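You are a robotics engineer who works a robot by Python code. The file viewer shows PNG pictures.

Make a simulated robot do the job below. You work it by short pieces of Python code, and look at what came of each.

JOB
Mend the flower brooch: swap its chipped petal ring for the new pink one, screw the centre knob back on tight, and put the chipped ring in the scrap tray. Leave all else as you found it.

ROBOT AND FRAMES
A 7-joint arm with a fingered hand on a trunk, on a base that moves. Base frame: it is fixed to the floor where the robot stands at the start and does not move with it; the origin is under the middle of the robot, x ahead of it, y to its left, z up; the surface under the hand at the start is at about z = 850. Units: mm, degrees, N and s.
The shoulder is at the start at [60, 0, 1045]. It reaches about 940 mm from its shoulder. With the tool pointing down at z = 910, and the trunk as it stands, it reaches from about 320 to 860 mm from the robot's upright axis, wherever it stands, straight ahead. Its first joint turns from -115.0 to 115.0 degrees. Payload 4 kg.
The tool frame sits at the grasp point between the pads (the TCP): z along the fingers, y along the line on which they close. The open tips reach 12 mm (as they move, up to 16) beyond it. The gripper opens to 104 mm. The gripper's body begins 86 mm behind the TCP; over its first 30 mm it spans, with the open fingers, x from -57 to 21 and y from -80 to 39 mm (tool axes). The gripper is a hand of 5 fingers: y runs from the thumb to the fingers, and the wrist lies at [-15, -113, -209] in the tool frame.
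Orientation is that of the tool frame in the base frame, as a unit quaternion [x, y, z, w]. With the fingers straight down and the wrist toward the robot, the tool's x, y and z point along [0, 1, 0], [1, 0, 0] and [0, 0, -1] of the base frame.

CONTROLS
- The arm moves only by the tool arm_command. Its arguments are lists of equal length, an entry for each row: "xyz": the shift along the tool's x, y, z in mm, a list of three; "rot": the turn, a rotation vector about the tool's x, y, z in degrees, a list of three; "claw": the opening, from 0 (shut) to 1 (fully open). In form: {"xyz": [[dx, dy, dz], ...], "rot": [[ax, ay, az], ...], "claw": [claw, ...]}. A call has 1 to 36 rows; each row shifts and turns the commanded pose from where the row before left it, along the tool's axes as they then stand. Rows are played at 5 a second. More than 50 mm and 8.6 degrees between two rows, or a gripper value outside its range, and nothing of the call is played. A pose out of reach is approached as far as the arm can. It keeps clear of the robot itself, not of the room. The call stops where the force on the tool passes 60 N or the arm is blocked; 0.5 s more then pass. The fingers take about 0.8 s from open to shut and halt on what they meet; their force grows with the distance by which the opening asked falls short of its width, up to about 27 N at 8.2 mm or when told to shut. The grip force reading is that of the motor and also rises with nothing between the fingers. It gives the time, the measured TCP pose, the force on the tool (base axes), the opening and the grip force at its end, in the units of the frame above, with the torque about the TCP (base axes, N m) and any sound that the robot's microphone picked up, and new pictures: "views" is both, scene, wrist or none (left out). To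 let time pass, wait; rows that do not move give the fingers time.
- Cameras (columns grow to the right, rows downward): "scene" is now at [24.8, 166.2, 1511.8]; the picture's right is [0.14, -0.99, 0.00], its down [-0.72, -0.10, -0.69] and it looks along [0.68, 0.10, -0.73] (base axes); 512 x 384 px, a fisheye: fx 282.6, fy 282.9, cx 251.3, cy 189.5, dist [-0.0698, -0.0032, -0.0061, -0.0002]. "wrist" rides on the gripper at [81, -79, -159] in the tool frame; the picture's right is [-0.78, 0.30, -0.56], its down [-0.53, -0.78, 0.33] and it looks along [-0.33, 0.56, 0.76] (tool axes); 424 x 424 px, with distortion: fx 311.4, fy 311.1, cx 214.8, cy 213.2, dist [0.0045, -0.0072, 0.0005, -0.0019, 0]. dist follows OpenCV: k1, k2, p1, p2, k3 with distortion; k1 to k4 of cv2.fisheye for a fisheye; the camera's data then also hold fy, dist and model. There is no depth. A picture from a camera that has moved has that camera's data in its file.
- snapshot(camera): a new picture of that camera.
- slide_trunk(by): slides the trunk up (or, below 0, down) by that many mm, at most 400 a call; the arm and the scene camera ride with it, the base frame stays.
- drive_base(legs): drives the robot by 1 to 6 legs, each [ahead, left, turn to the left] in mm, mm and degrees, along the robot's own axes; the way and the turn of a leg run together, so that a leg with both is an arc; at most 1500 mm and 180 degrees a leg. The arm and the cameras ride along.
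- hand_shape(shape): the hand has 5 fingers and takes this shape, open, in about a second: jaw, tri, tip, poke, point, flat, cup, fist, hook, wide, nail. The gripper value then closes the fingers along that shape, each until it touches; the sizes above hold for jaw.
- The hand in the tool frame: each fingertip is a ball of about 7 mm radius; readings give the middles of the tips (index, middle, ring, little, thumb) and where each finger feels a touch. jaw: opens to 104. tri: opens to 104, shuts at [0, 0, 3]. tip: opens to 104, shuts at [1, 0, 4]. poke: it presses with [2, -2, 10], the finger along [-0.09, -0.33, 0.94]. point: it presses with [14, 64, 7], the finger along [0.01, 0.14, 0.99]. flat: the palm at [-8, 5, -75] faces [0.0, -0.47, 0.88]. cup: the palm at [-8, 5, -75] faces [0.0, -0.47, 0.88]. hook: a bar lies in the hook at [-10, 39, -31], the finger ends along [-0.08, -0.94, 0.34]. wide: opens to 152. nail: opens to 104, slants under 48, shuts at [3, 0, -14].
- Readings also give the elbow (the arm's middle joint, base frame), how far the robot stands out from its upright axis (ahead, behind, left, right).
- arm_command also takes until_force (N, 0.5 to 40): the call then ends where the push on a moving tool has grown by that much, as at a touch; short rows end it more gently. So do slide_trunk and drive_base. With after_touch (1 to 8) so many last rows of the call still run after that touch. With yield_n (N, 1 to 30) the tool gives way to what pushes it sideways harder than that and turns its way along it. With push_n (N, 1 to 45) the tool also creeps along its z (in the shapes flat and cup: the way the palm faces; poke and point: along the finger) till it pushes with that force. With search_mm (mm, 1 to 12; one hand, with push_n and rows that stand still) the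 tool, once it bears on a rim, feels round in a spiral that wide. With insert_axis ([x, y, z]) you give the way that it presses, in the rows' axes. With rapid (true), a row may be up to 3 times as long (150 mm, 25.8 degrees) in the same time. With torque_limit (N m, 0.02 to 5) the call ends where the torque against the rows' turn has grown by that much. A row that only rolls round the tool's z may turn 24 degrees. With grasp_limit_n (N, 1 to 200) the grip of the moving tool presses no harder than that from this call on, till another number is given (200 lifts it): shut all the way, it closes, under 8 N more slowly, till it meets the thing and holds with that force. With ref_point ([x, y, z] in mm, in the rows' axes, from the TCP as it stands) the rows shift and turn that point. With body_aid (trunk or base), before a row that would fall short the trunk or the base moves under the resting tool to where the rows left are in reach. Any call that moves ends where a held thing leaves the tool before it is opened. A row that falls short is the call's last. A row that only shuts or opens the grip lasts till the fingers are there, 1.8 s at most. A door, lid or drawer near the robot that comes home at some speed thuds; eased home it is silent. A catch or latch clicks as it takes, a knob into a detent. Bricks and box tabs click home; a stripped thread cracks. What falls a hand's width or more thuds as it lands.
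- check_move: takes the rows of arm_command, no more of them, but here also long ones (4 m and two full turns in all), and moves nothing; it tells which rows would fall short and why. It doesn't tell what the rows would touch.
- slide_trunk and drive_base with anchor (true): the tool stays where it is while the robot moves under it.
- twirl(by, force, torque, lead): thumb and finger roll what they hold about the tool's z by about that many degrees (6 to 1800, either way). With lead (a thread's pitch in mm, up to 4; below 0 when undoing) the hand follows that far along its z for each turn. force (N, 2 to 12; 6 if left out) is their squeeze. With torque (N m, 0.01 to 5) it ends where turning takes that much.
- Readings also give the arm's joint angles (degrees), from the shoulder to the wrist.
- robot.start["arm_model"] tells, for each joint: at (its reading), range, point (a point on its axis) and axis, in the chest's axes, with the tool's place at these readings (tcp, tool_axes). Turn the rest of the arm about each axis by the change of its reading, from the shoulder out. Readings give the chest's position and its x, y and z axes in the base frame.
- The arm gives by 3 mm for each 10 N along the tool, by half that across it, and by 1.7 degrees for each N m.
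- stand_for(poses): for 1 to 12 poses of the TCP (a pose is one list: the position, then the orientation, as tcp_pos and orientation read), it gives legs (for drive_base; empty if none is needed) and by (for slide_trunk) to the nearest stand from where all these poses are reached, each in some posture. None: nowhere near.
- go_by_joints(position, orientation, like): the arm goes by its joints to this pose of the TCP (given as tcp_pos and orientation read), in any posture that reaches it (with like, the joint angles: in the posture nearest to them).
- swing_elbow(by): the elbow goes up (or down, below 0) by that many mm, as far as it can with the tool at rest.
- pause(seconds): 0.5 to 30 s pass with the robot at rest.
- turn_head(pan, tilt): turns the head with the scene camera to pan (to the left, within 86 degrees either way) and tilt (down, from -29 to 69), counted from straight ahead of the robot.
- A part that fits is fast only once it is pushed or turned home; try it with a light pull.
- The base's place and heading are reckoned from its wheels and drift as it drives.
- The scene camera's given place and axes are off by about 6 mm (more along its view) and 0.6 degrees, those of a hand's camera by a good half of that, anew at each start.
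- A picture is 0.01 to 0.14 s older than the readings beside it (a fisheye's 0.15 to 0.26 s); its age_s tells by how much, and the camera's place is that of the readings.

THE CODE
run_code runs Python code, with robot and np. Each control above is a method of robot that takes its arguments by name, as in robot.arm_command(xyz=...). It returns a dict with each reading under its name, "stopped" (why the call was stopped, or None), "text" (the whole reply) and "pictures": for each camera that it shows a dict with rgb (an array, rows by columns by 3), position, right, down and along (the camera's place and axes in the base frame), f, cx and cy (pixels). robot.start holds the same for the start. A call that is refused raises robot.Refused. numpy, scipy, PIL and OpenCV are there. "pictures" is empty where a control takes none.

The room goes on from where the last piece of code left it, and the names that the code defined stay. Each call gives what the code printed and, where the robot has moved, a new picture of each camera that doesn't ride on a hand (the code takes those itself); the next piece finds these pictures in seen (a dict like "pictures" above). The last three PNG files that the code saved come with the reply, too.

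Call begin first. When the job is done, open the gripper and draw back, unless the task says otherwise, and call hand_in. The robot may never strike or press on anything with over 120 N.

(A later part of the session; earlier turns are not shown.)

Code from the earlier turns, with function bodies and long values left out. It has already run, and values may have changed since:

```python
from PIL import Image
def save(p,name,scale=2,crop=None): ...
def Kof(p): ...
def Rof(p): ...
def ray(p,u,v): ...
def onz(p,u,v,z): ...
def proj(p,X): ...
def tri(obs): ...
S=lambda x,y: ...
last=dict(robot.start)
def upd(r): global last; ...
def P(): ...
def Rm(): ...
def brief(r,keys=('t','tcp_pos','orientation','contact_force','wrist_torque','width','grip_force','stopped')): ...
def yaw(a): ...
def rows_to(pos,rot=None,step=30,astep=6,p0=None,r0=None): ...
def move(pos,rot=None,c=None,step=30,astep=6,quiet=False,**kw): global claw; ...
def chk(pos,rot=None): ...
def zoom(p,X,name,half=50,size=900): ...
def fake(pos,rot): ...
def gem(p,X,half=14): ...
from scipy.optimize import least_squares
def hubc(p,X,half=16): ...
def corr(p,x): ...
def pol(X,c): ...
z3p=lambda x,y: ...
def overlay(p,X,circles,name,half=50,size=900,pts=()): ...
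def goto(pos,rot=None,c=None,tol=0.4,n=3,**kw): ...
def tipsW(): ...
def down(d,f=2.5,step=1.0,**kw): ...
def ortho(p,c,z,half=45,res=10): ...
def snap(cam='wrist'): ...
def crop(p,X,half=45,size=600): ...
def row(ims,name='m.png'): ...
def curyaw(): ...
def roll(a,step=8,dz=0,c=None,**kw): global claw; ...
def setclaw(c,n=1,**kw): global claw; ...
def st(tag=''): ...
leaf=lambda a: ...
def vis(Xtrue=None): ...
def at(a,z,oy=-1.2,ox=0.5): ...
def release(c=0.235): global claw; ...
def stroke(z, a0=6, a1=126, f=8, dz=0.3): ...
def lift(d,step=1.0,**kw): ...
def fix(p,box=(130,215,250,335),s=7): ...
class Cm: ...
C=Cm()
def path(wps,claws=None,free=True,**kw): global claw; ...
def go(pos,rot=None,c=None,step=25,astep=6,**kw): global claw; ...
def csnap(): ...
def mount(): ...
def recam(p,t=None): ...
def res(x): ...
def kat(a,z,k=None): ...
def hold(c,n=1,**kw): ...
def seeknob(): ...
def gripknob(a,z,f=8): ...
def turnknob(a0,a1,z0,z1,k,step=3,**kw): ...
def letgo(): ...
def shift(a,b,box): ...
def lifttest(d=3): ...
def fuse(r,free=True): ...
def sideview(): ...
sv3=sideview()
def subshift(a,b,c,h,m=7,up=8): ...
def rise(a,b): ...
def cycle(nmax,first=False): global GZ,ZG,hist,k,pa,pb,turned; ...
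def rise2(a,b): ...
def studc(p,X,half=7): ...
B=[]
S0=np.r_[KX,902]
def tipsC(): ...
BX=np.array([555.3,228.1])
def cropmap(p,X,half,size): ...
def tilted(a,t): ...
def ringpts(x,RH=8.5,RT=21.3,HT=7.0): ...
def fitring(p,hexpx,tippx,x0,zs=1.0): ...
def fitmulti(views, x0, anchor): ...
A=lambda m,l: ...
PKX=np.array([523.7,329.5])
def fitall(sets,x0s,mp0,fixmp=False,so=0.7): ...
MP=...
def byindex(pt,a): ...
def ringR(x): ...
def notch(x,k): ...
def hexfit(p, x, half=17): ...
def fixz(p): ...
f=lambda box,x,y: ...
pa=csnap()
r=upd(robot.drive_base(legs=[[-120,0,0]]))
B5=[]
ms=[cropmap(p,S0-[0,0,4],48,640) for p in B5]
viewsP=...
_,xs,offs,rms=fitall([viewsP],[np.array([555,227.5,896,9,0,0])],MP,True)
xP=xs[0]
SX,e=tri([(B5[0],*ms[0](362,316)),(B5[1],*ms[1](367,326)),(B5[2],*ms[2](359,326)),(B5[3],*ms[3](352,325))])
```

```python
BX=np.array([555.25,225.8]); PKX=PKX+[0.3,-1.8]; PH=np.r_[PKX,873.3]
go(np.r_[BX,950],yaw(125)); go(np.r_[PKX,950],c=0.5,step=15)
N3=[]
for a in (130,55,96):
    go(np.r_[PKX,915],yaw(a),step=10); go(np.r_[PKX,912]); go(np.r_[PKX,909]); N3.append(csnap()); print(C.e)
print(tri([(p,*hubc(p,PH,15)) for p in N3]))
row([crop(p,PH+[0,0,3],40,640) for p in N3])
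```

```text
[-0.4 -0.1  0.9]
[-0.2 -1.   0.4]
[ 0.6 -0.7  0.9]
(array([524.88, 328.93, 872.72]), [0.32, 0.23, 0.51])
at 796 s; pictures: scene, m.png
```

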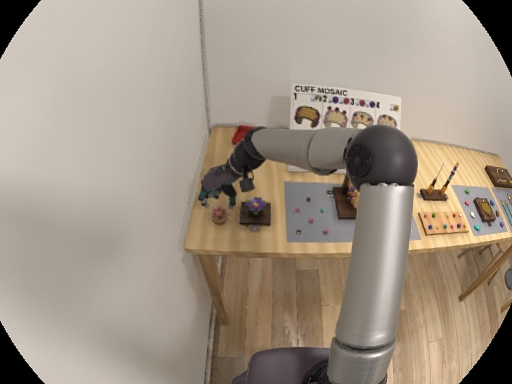

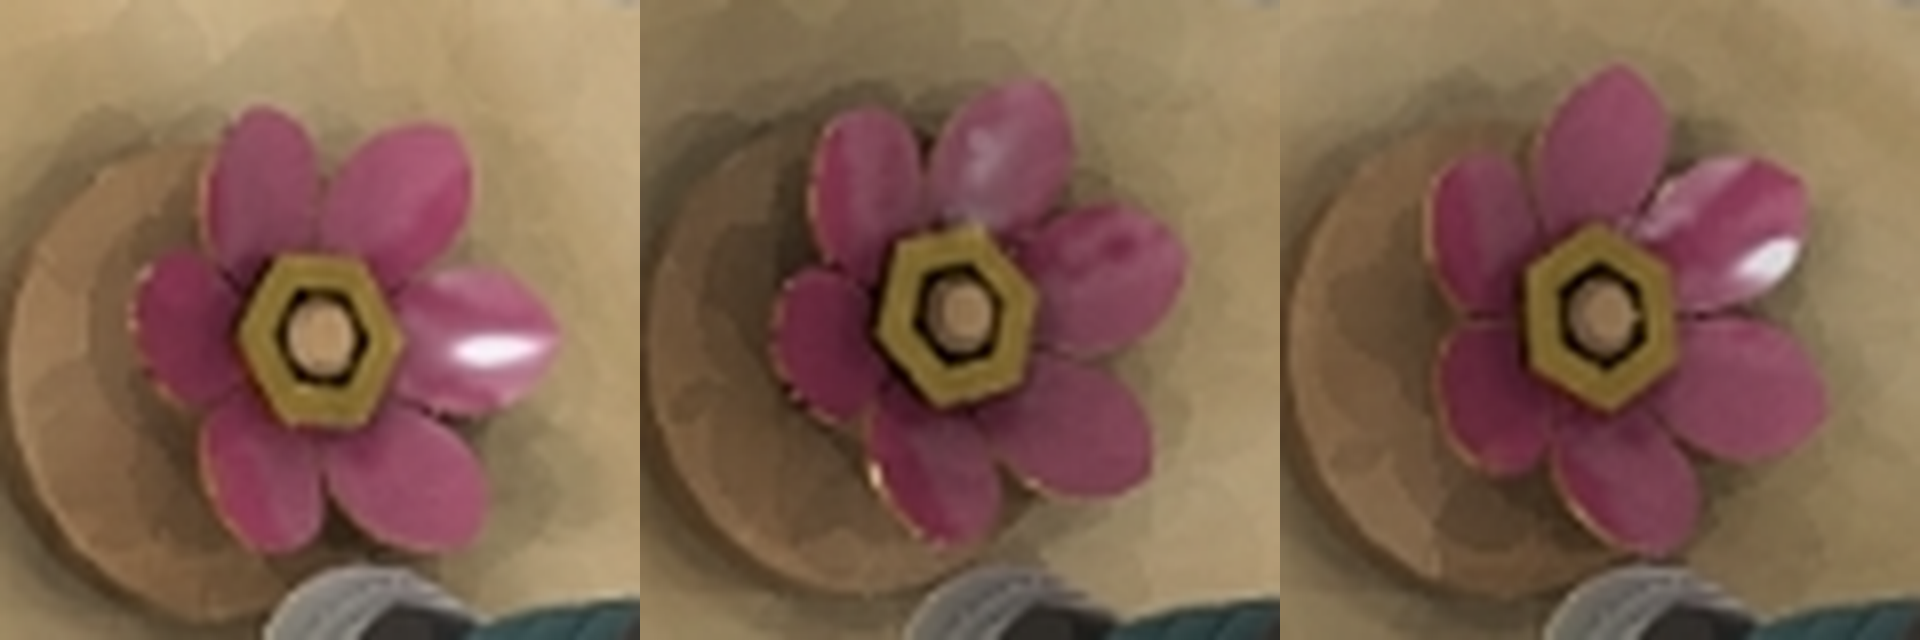

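```python
ms=[cropmap(p,PH+[0,0,3],40,640) for p in N3]
viewsN=[(N3[0],A(ms[0],[(278,255),(363,253),(404,340),(365,428),(278,425),(238,340)]),A(ms[0],[(255,105),(452,128),(560,335),(462,550),(135,330)]),None),
(N3[1],A(ms[1],[(255,242),(342,225),(402,300),(387,388),(298,409),(235,333)]),A(ms[1],[(400,78),(545,255),(500,478),(218,107)]),None),
(N3[2],A(ms[2],[(320,221),(393,265),(399,362),(328,414),(247,370),(245,272)]),A(ms[2],[(338,63),(518,178),(547,412),(180,160)]),None)]
_,xs,offs,rms=fitall([viewsN],[np.array([524.8,329,873,5,0,0])],MP,True); xN=xs[0]; print(xN,offs,rms)
PKX=xN[:2].copy(); PH=np.r_[PKX,873.]; AN=90+xN[3]
go(np.r_[PKX,905],tilted(AN,-1.2),c=0.40); go(np.r_[PKX,899],step=3); go(np.r_[PKX,893],step=3)
p=csnap(); h=onz(p,*hubc(p,PH,15),873); print('hub',h,C.e)
r=go(np.r_[h[:2],881.4],step=1,until_force=2.5); st('low'); pa=csnap(); print('hub',onz(pa,*hubc(pa,PH,15),873),C.e)
ims=[pa]
if not r['stopped']:
    for c in (0.34,0.30,0.25):
        hold(c,3,grasp_limit_n=2); st(str(c)); ims.append(csnap())
def touches(n=6):
    T=[]
    for i in range(n):
        upd(robot.pause(seconds=0.5)); t=last.get('touch')
        if t and t[0] and t[4]: T.append([t[0],t[4]])
    print(len(T),np.mean(T,0) if T else None)
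touches()
row([fix(q,(145,225,255,335),4) for q in ims])
```

```text
[525.   328.85 873.13   5.11  -0.01   2.15] [[ 0.12 -0.25 -0.16]
 [ 0.18 -0.19  0.08]
 [-0.32  0.52  0.08]] 0.9065860597670016
hub [525.01 328.57 873.  ] [-0.6  -0.35 -0.8 ]
low t 801.7 p [524.7 329.1 880.5] yaw 95.5 F [0.5, 0.3, -0.1] T [0.02, -0.03, 0.03] w 39.9 g 0.1 tips [-0.3, 28.0, 4.0] [0.1, -27.6, 2.2] touch []  
hub [525.23 328.19 873.  ] [-0.31  0.53 -0.9 ]
0.34 t 802.7 p [524.4 329.4 881.2] yaw 95.5 F [0.3, -1.2, 0.9] T [0.02, 0.01, 0.03] w 36.5 g 0.1 tips [0.3, 25.1, 4.3] [0.2, -25.2, 2.8] touch []  
0.3 t 804.2 p [524.4 329.5 881.3] yaw 95.5 F [-0.3, 0.5, 0.5] T [0.0, 0.02, -0.01] w 29.1 g 1.0 tips [0.3, 22.5, 4.2] [-0.6, -22.9, 3.4] touch [[0.9, 17.3, 3.6], [0.2, -17.4, 3.0]]  
0.25 t 805.0 p [524.4 329.4 881.1] yaw 95.5 F [0.5, -0.5, -0.2] T [-0.01, -0.02, 0.0] w 32.1 g 1.9 tips [0.3, 22.5, 4.2] [-0.6, -22.9, 3.4] touch [[-0.3, 16.4, 4.5], [-0.1, -17.4, 2.8]]  
6 [[ -0.1   17.4    4.47]
 [  0.17 -17.42   3.  ]]
at 808 s; pictures: scene, m.png
```

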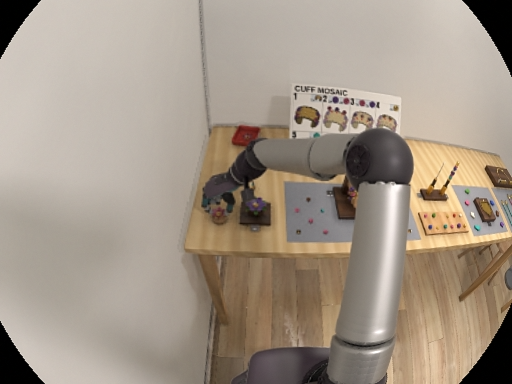

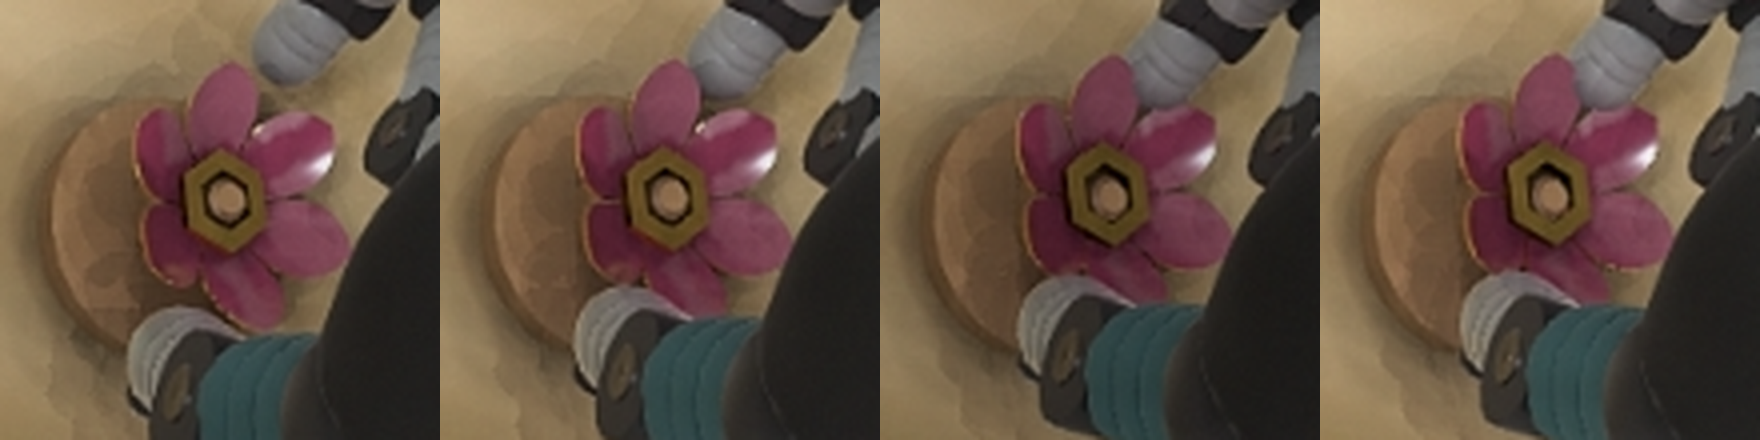

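```python
r=go(C.p+[0,0,8],step=0.6,free=False); st(); assert not r['stopped']
r=go(np.r_[C.p[:2],940],step=4); st(); assert not r['stopped']
RP=tilted(99,-1.2)
r=go(np.r_[BX,940],RP,step=7); st(); assert not r['stopped']
go(np.r_[BX,936],step=2); go(np.r_[BX,932],step=2); go(np.r_[BX,928],step=2); print(C.e)
p=csnap(); 
mm=overlay(p,C.p-[0,0,10],[],'z.png',50,1000)
```

```text
t 811.1 p [524.1 329.5 888.6] yaw 95.5 F [0.1, -0.5, -0.2] T [0.0, 0.0, 0.0] w 30.8 g 1.5 tips [0.1, 22.0, 4.1] [-0.4, -23.1, 3.7] touch [[0.2, 17.4, 4.0], [0.0, -16.7, 3.0]]  
 t 814.1 p [523.8 329.7 939.4] yaw 95.5 F [0.6, 0.1, 0.0] T [0.02, 0.01, 0.02] w 32.6 g 2.0 tips [0.3, 23.1, 4.1] [0.1, -23.0, 3.1] touch [[-0.4, 17.0, 4.0], [0.0, -17.1, 2.8]]  
 t 817.9 p [555.1 226.  938. ] yaw 98.8 F [-0.1, 0.1, -0.7] T [-0.01, -0.02, 0.02] w 32.6 g 1.8 tips [0.3, 23.1, 4.1] [0.1, -23.0, 3.1] touch [[-0.8, 16.5, 4.1], [0.3, -16.5, 2.7]]  
[-0.85 -1.6   1.1 ]
at 821 s; pictures: scene, z.png
```

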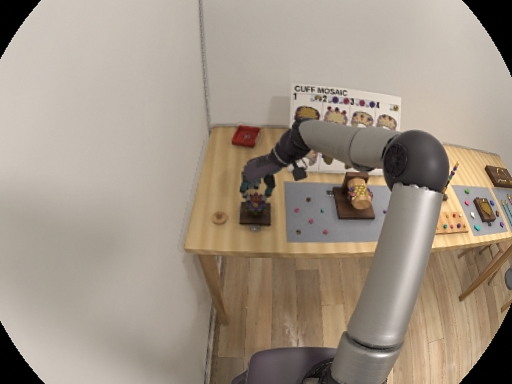

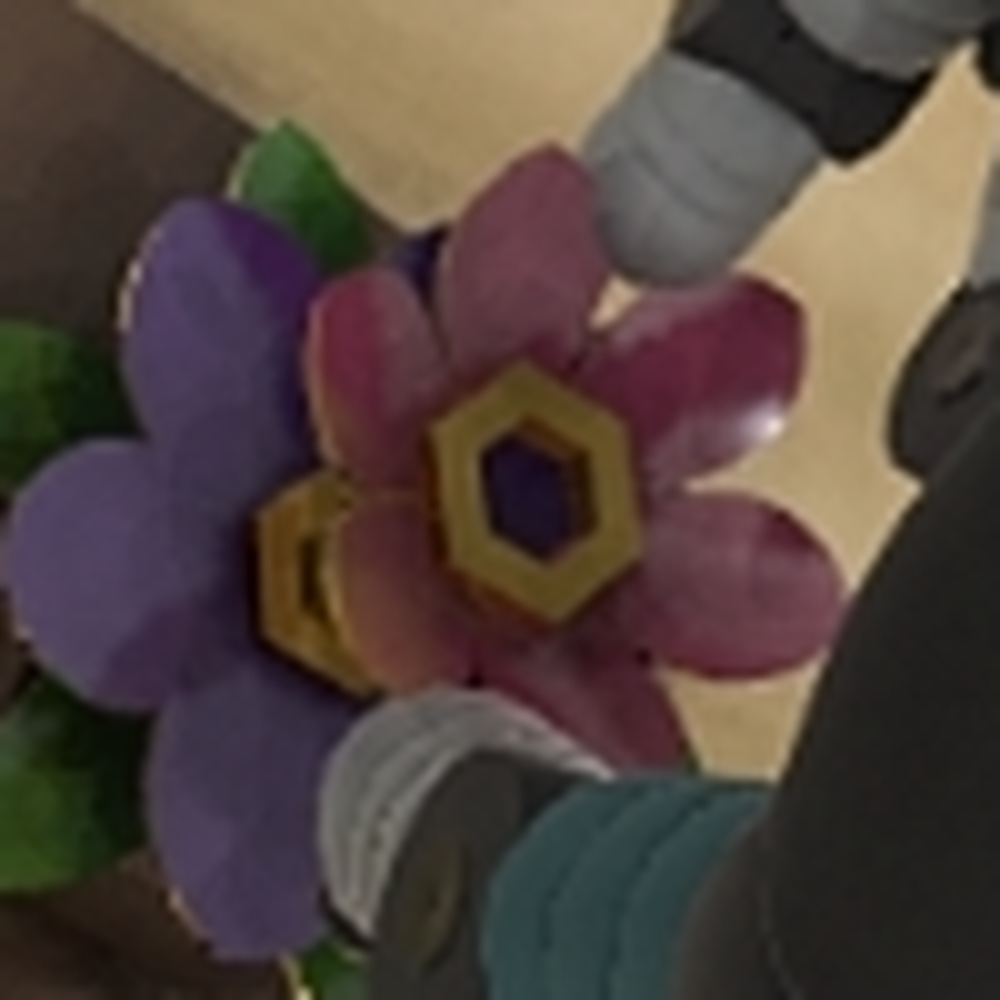

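```python
def fit1(p,hexpx,tippx,x0,zs=0.3,ts=100):
    def res(x):
        h,t=ringpts(x,*MP); o=[]
        for q,M,w in ((hexpx,h,2.5),(tippx,t,1.2)):
            pr=proj(p,M)
            for uv in q:
                d=pr-np.array(uv); o+=list(w*d[np.argmin((d**2).sum(1))])
        return o+[(x[2]-x0[2])/zs,x[4]/ts,x[5]/ts]
    s=least_squares(res,x0,loss='soft_l1'); return s.x,round(np.sqrt((s.fun**2).mean()),2)
xr,e=fit1(p,A(mm,[(523,360),(632,418),(645,553),(556,627),(448,562),(432,425)]),A(mm,[(553,143),(797,303),(848,608),(335,285)]),np.r_[C.p[:2],C.p[2]-7.6,9,0,0],0.05); print(xr,e, 'in tool',C.r.inv().apply(xr[:3]-C.p))
print(fit1(p,A(mm,[(258,515),(262,632),(365,697)]),[],np.r_[BX,895.7,5.8,0,0],0.01,0.01))
print(onz(p,*mm(282,120),892.6)[:2]-34.1*np.array([np.cos(np.radians(129.1)),np.sin(np.radians(129.1))]))
# the same fit on the level ring before it was gripped, as a check of the method
print([fit1(v[0],v[1],v[2],np.array([525,328.8,873.1,5,0,0]),0.05) for v in viewsN])
```

```text
[555.6  226.79 920.62   8.54  -1.27   0.01] 0.65 in tool [-0.71  1.06  7.62]
(array([556.31, 226.49, 895.7 ,   6.07,   0.  ,  -0.  ]), np.float64(0.66))
[556.16 226.36]
[(array([525.11, 328.52, 873.1 ,   6.64,   0.52,   4.82]), np.float64(0.61)), (array([525.27, 328.65, 873.1 ,   2.77,  -3.93,   1.15]), np.float64(0.78)), (array([524.7 , 329.43, 873.1 ,   4.93,  -0.71,   1.11]), np.float64(1.04))]
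at 821 s; pictures: none, as the robot has not moved
```

```python
RIN=C.r.inv().apply(xr[:3]-C.p)
RP=tilted(99.4,-1.2)
tgt=C.p[:2]+np.array([556.25,226.4])-xr[:2]
go(np.r_[tgt,922],RP,step=1.5,free=False); go(np.r_[tgt,917],step=1,free=False); st(); pa=csnap()
go(np.r_[tgt,913.5],step=0.7,free=False); st(); pb=csnap()
X0=C.p-[0,0,10]
row([crop(pa,X0,50,900),crop(pb,X0,50,900)])
```

```text
t 823.4 p [553.9 224.6 916.8] yaw 99.2 F [-0.2, 0.8, -0.6] T [0.02, 0.01, -0.05] w 32.6 g 1.9 tips [0.3, 23.1, 4.1] [0.1, -23.0, 3.1] touch [[-0.2, 17.0, 3.9], [-0.1, -17.9, 4.0]]  
 t 824.6 p [554.6 224.2 913.6] yaw 99.2 F [0.7, -0.7, 0.4] T [0.0, 0.04, 0.01] w 32.6 g 2.7 tips [0.3, 23.1, 4.1] [0.1, -23.0, 3.1] touch [[-0.1, 16.8, 4.1], [0.1, -17.5, 2.6]]
at 825 s; pictures: scene, m.png
```

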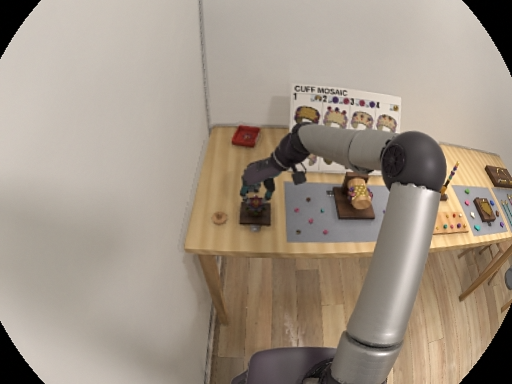

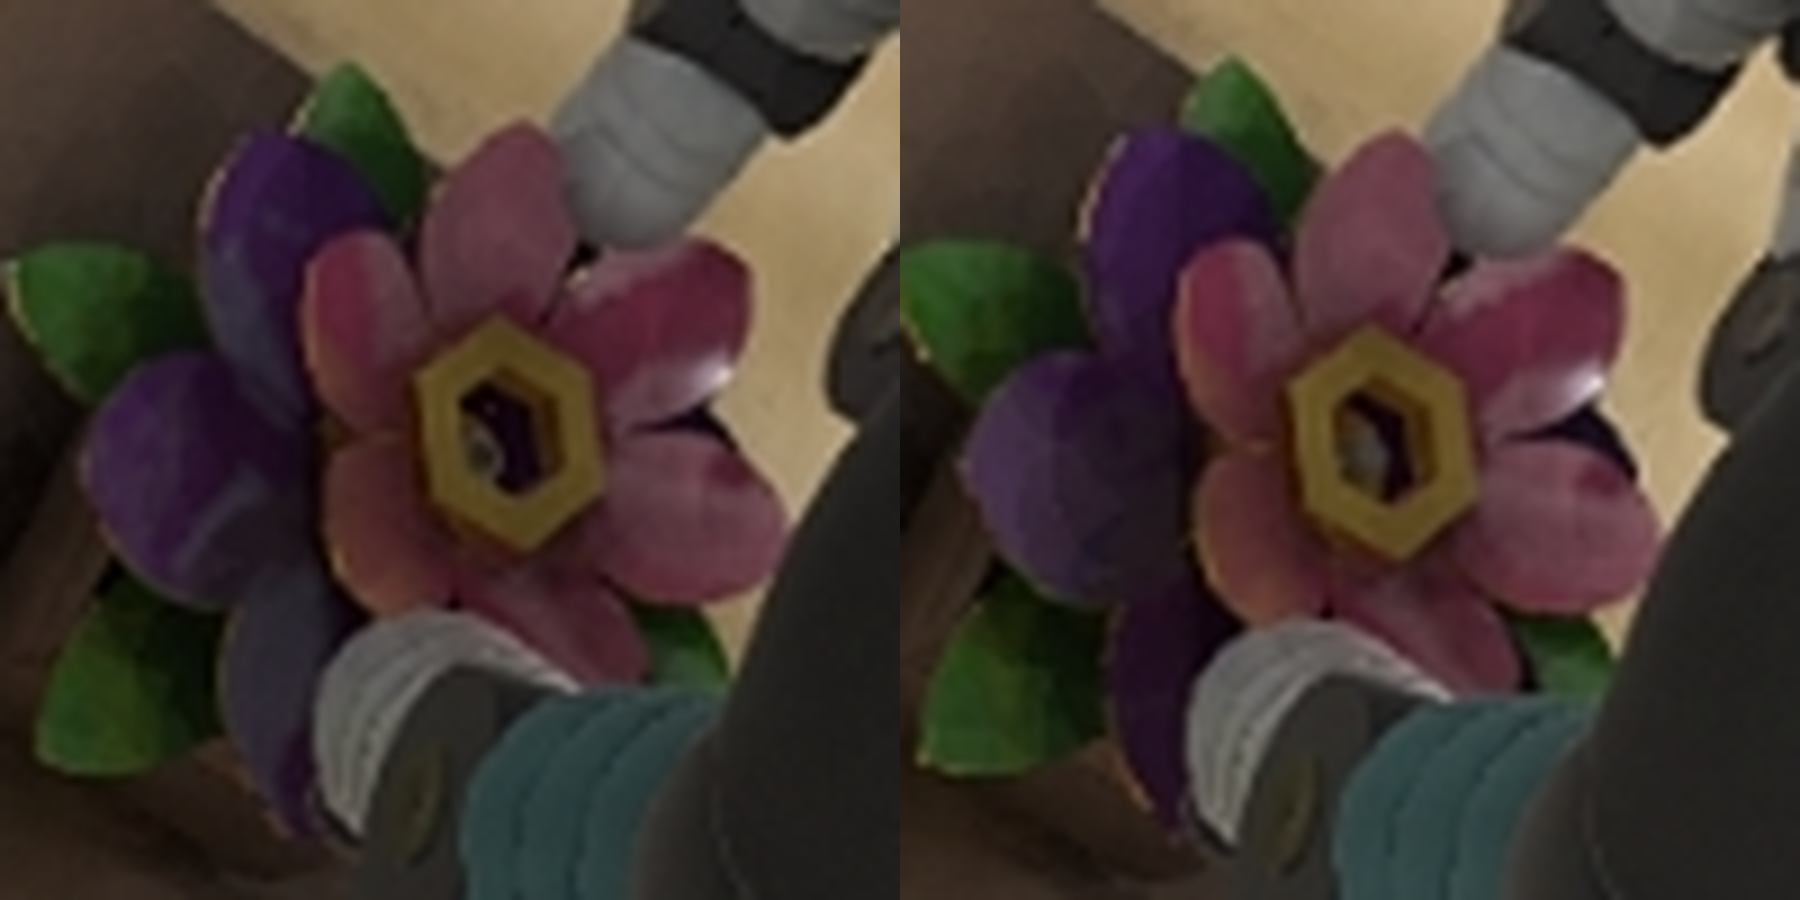

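```python
def leafc(p,m,l):
    o=[]
    for q in l:
        X=onz(p,*m(*q),892.6); a=np.degrees(np.arctan2(*(X[:2]-BX)[::-1])); a0=9.1+60*round((a-9.1)/60)
        o.append(X[:2]-34.1*np.array([np.cos(np.radians(a0)),np.sin(np.radians(a0))]))
    return np.array(o)
m=cropmap(pb,X0,50,900)
xr,e=fit1(pb,A(m,[(470,322),(567,372),(582,495),(500,563),(402,503),(390,380)]),A(m,[(497,128),(715,268),(763,545),(300,255)]),np.r_[C.p[:2],C.p[2]-7.6,9,0,0],0.05); print(xr,e)
print('stud',onz(pb,*m(462,458),905.1),'leaves',leafc(pb,m,[(333,56),(30,762)]))
m=cropmap(pa,X0,50,900)
print(fit1(pa,A(m,[(497,313),(594,364),(609,486),(527,555),(428,495),(416,372)]),A(m,[(524,120),(742,260),(790,537),(327,246)]),np.r_[C.p[:2],917-7.6,9,0,0],0.05))
print('stud',onz(pa,*m(480,456),905.1),'leaves',leafc(pa,m,[(350,62),(6,268),(45,760)]))
print('up px/mm',proj(pb,np.r_[BX,906])-proj(pb,np.r_[BX,905]), onz(pb,*proj(pb,np.r_[BX,906])[0],905)[:2]-BX)
```

```text
[556.14 226.56 905.9    9.24  -1.08  -0.1 ] 0.68
stud [555.59 224.52 905.1 ] leaves [[556.05 225.05]
 [556.11 225.15]]
(array([556.14, 226.51, 909.4 ,   9.3 ,  -0.73,  -0.17]), np.float64(0.68))
stud [556.61 225.55 905.1 ] leaves [[556.91 225.67]
 [556.31 225.16]
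 [556.7  225.48]]
up px/mm [[ 0.82 -0.32]] [0.39 0.56]
at 825 s; pictures: none, as the robot has not moved
```

```python
tgt=tgt+[0.3,-1.05]
ims=[]
for z in (912.3,911.3,910.4):
    r=go(np.r_[tgt,z],step=0.4,free=False); st(str(z)); q=csnap(); ims.append(q)
    t=[x for x in last['touch'] if x]
    if max(x[2] for x in t)>5.8 or r['stopped']: break
row([crop(q,X0,45,630) for q in ims])
```

```text
912.3 t 826.1 p [555.5 226.  912.1] yaw 99.2 F [0.3, 0.4, 0.2] T [0.0, 0.01, 0.0] w 32.2 g 1.8 tips [0.3, 23.1, 4.1] [0.1, -23.0, 3.1] touch [[0.1, 16.2, 4.0], [0.5, -17.1, 3.1]]  
911.3 t 826.9 p [554.9 224.4 911.5] yaw 99.2 F [0.8, 0.0, -0.9] T [0.03, 0.02, 0.01] w 32.4 g 1.9 tips [0.3, 23.1, 4.1] [1.4, -23.2, 2.0] touch [[-0.1, 17.3, 4.0], [0.6, -16.7, 3.2]]  
910.4 t 827.8 p [555.4 224.6 910.8] yaw 99.2 F [-0.7, 0.6, 1.2] T [-0.03, -0.02, -0.02] w 32.3 g 1.4 tips [0.3, 23.1, 4.1] [1.4, -23.2, 2.0] touch [[1.1, 19.3, 5.0], [1.8, -18.8, 5.1]]
at 828 s; pictures: scene, m.png
```

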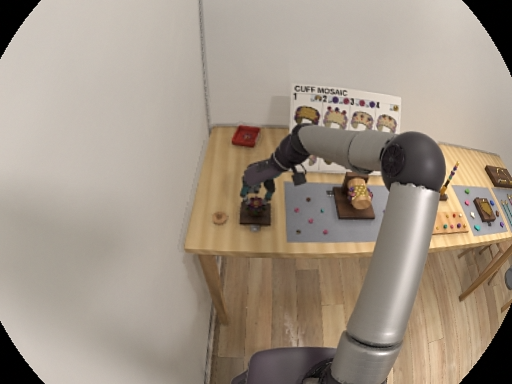

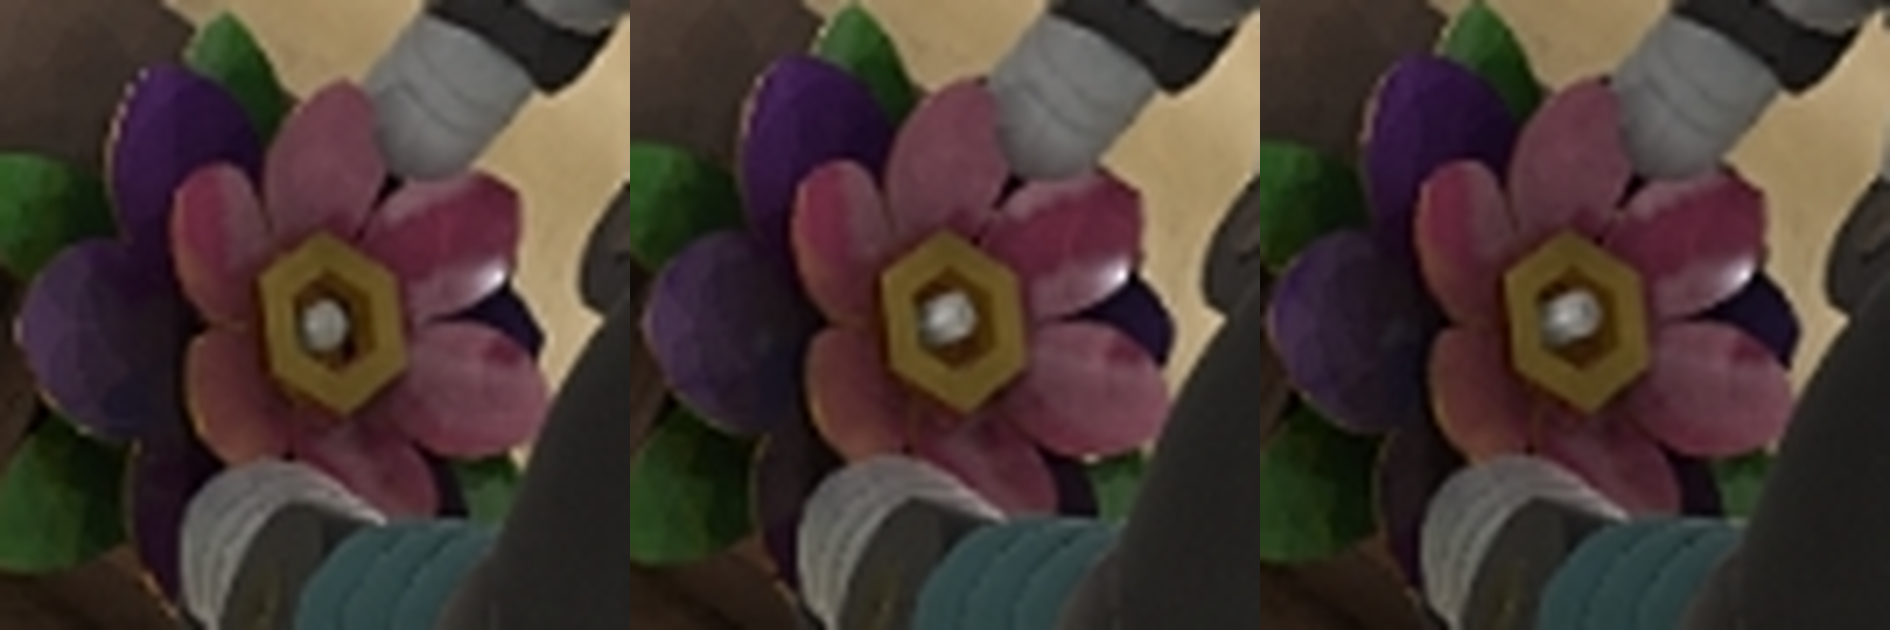

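```python
def avgsnap(n=4):
    ps=[csnap() for i in range(n)]; q=dict(ps[-1]); q['rgb']=np.mean([x['rgb'] for x in ps],0).round().astype(np.uint8); return q
q=avgsnap(); 
def bright(a,g=0.7): return (255*(a/255.)**g).astype(np.uint8)
q2=dict(q); q2['rgb']=bright(q['rgb'])
Xh=C.p+C.r.apply(RIN)
row([crop(q2,Xh,18,900),crop(q2,Xh-[0,0,4],55,900)])
```

```text
at 828 s; pictures: m.png
```

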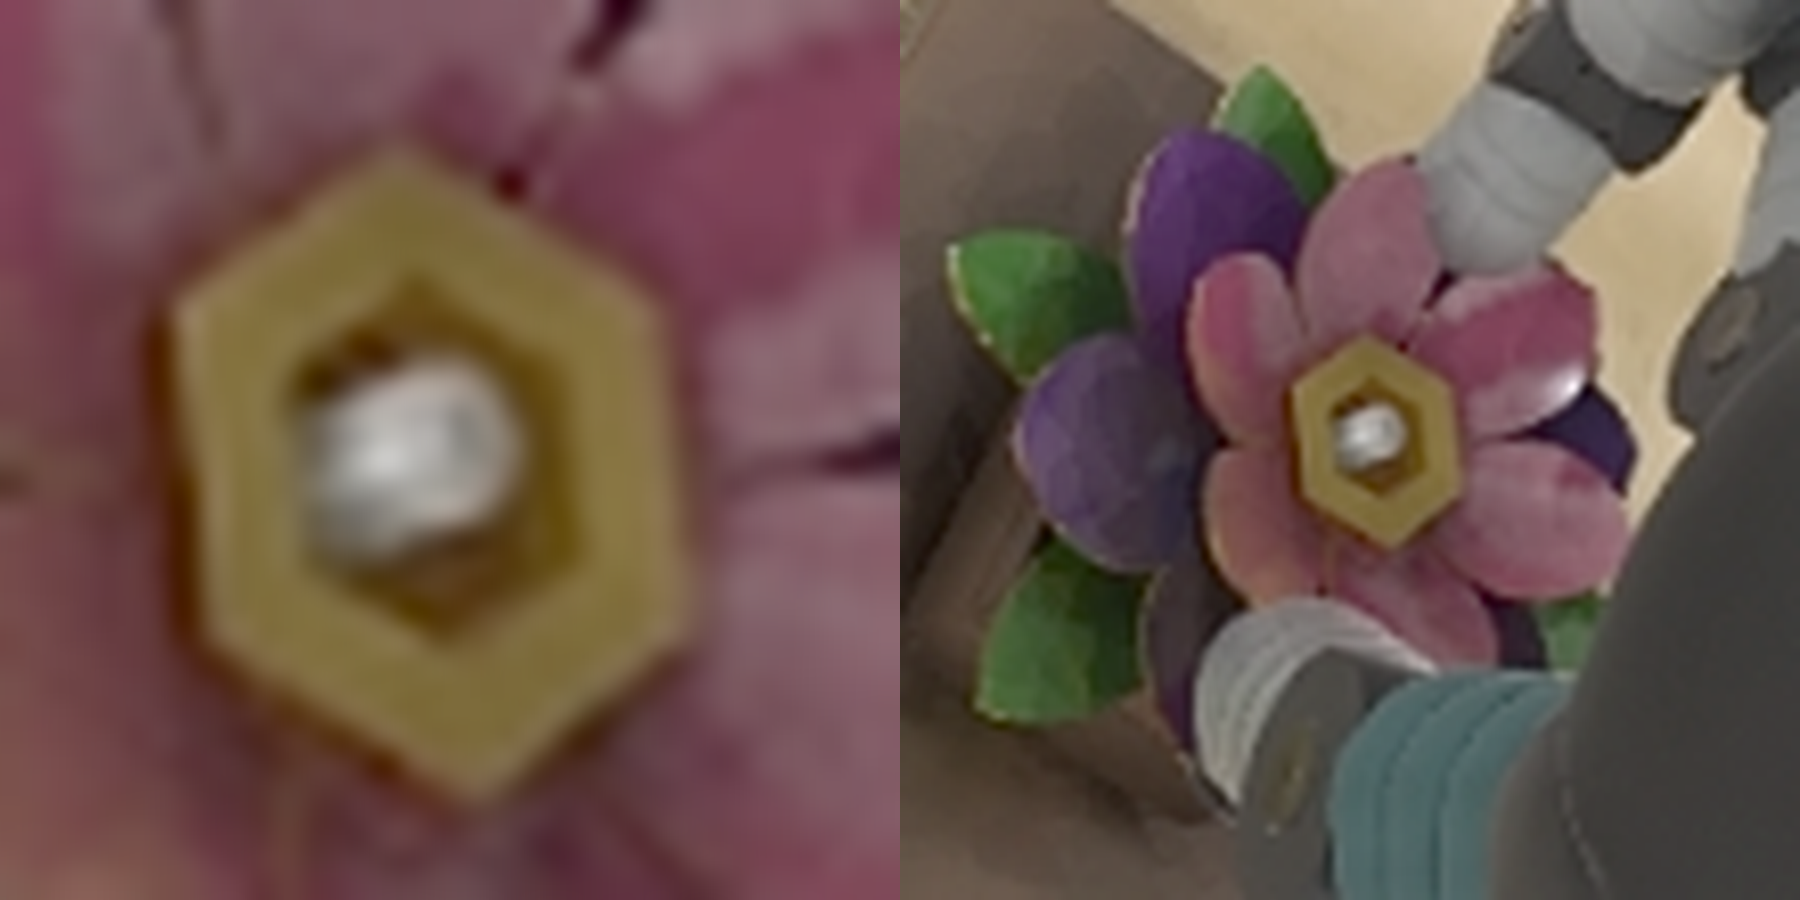

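```python
m=cropmap(q,Xh,18,900)
zh=Xh[2]+0.2
d=onz(q,*m(465,435),905.1)[:2]-onz(q,*m(435,470),zh)[:2]; print(d)
go(C.p+[0,0,0.8],step=0.4,free=False); go(C.p+np.r_[d*0.9,0],step=0.2,free=False); go(C.p-[0,0,0.5],step=0.25,free=False); st()
q=avgsnap(); q2=dict(q); q2['rgb']=bright(q['rgb']); Xh=C.p+C.r.apply(RIN)
row([crop(q2,Xh,18,900),crop(q2,Xh-[0,0,4],55,900)])
```

```text
[-0.57  0.14]
 t 830.0 p [555.7 224.6 911.2] yaw 99.2 F [-0.1, -0.9, 0.0] T [0.0, -0.02, 0.01] w 31.0 g 1.9 tips [0.3, 23.1, 4.1] [0.0, -23.2, 2.9] touch [[0.1, 17.8, 4.3], [-0.2, -17.7, 4.8]]
at 830 s; pictures: scene, m.png
```

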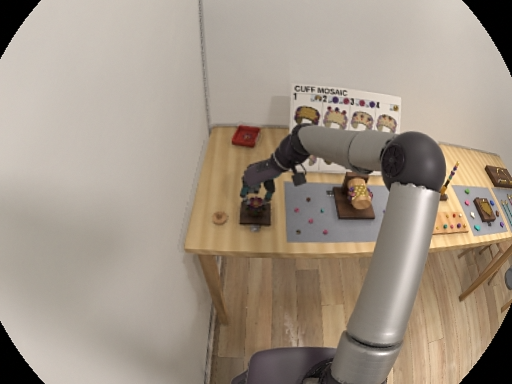

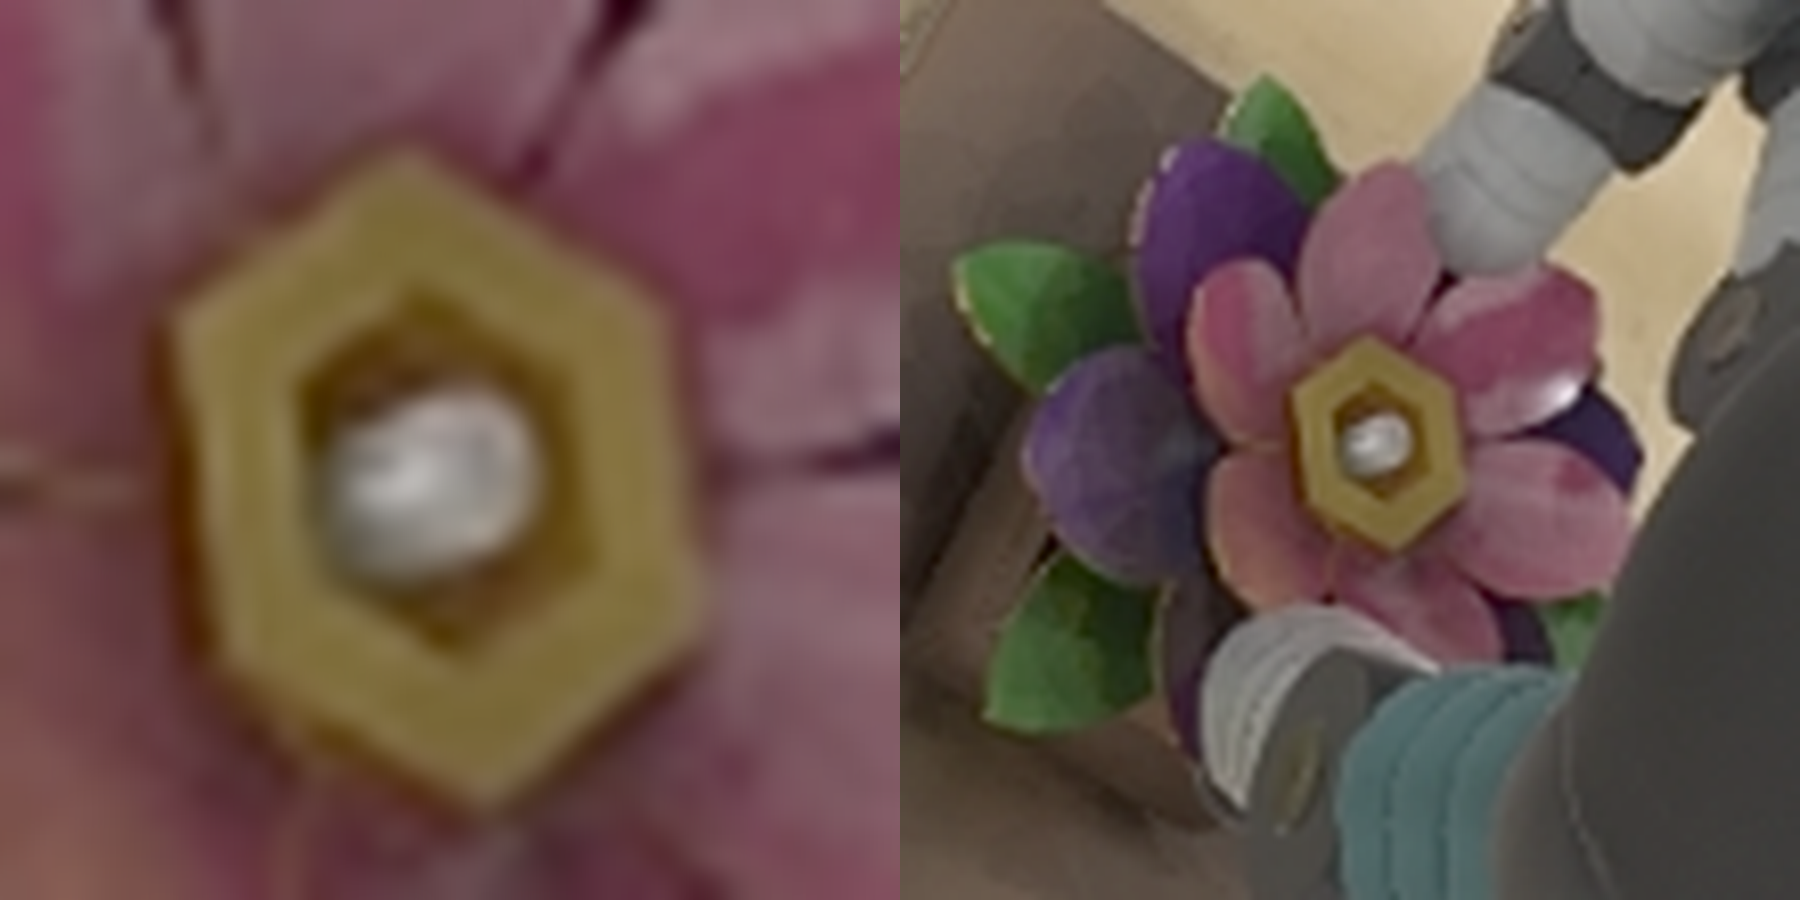

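```python
p0=C.p.copy()
path([(p0,C.r),(p0+[0,0,0.2],C.r),(p0+[0,0,0.5],C.r),(p0+[0,0,0.8],C.r),(p0+[0,0,0.8],C.r)],[0.285,0.315,0.345,0.345,0.345],free=False); st()
qa=csnap(); row([crop(qa,Xh,18,700),crop(qa,Xh-[0,0,4],55,700)])
```

```text
t 831.9 p [553.9 224.3 912.4] yaw 99.2 F [0.9, -0.1, -0.1] T [0.01, -0.02, -0.03] w 35.8 g 0.1 tips [-0.6, 25.6, 3.8] [0.1, -26.2, 2.9] touch []
at 832 s; pictures: scene, m.png
```

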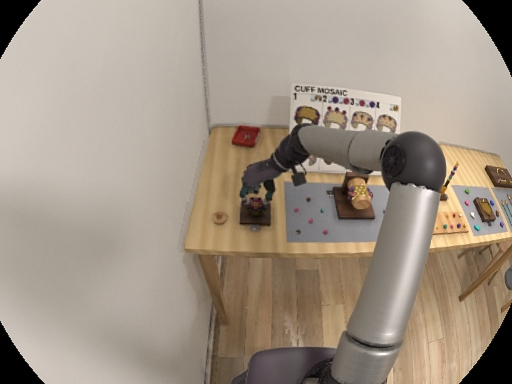

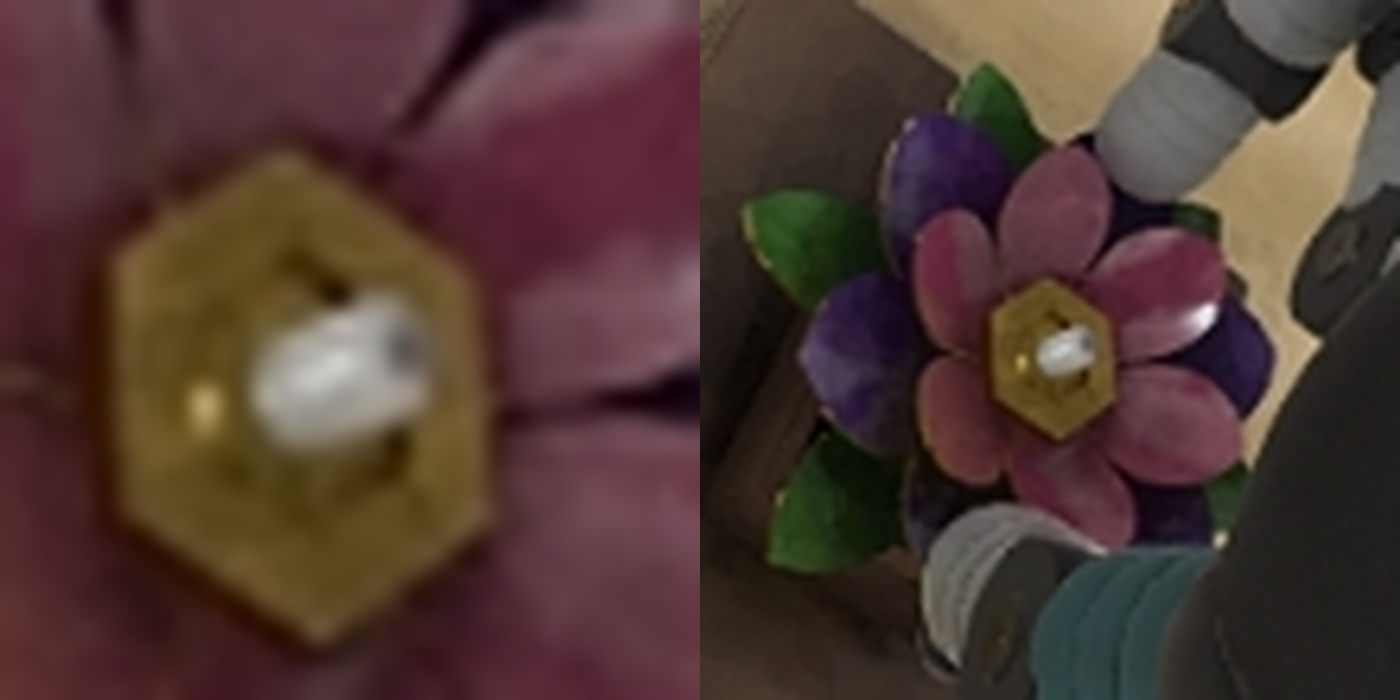

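```python
go(C.p+[0,0,18],step=3)
B6=[]
for pos,a in [([590,273,930],90),([600,238,930],45),([556,226,930],70)]:
    go(pos,yaw(a),step=12,c=0.26); go(pos); B6.append(csnap())
sv6=sideview()
S0=np.r_[BX,902]
Image.fromarray(np.vstack([np.hstack([crop(p,S0+[0,2,0],55,550) for p in (B[1],B[0],B[3])]),np.hstack([crop(p,S0,55,550) for p in B6])])).save('a.png')
row([crop(sv3,S0+[0,2,0],45,800),crop(sv6,S0,45,800)])
```

```text
[-1.3 -0.5 -0.3]
at 847 s; pictures: scene, a.png, m.png
```

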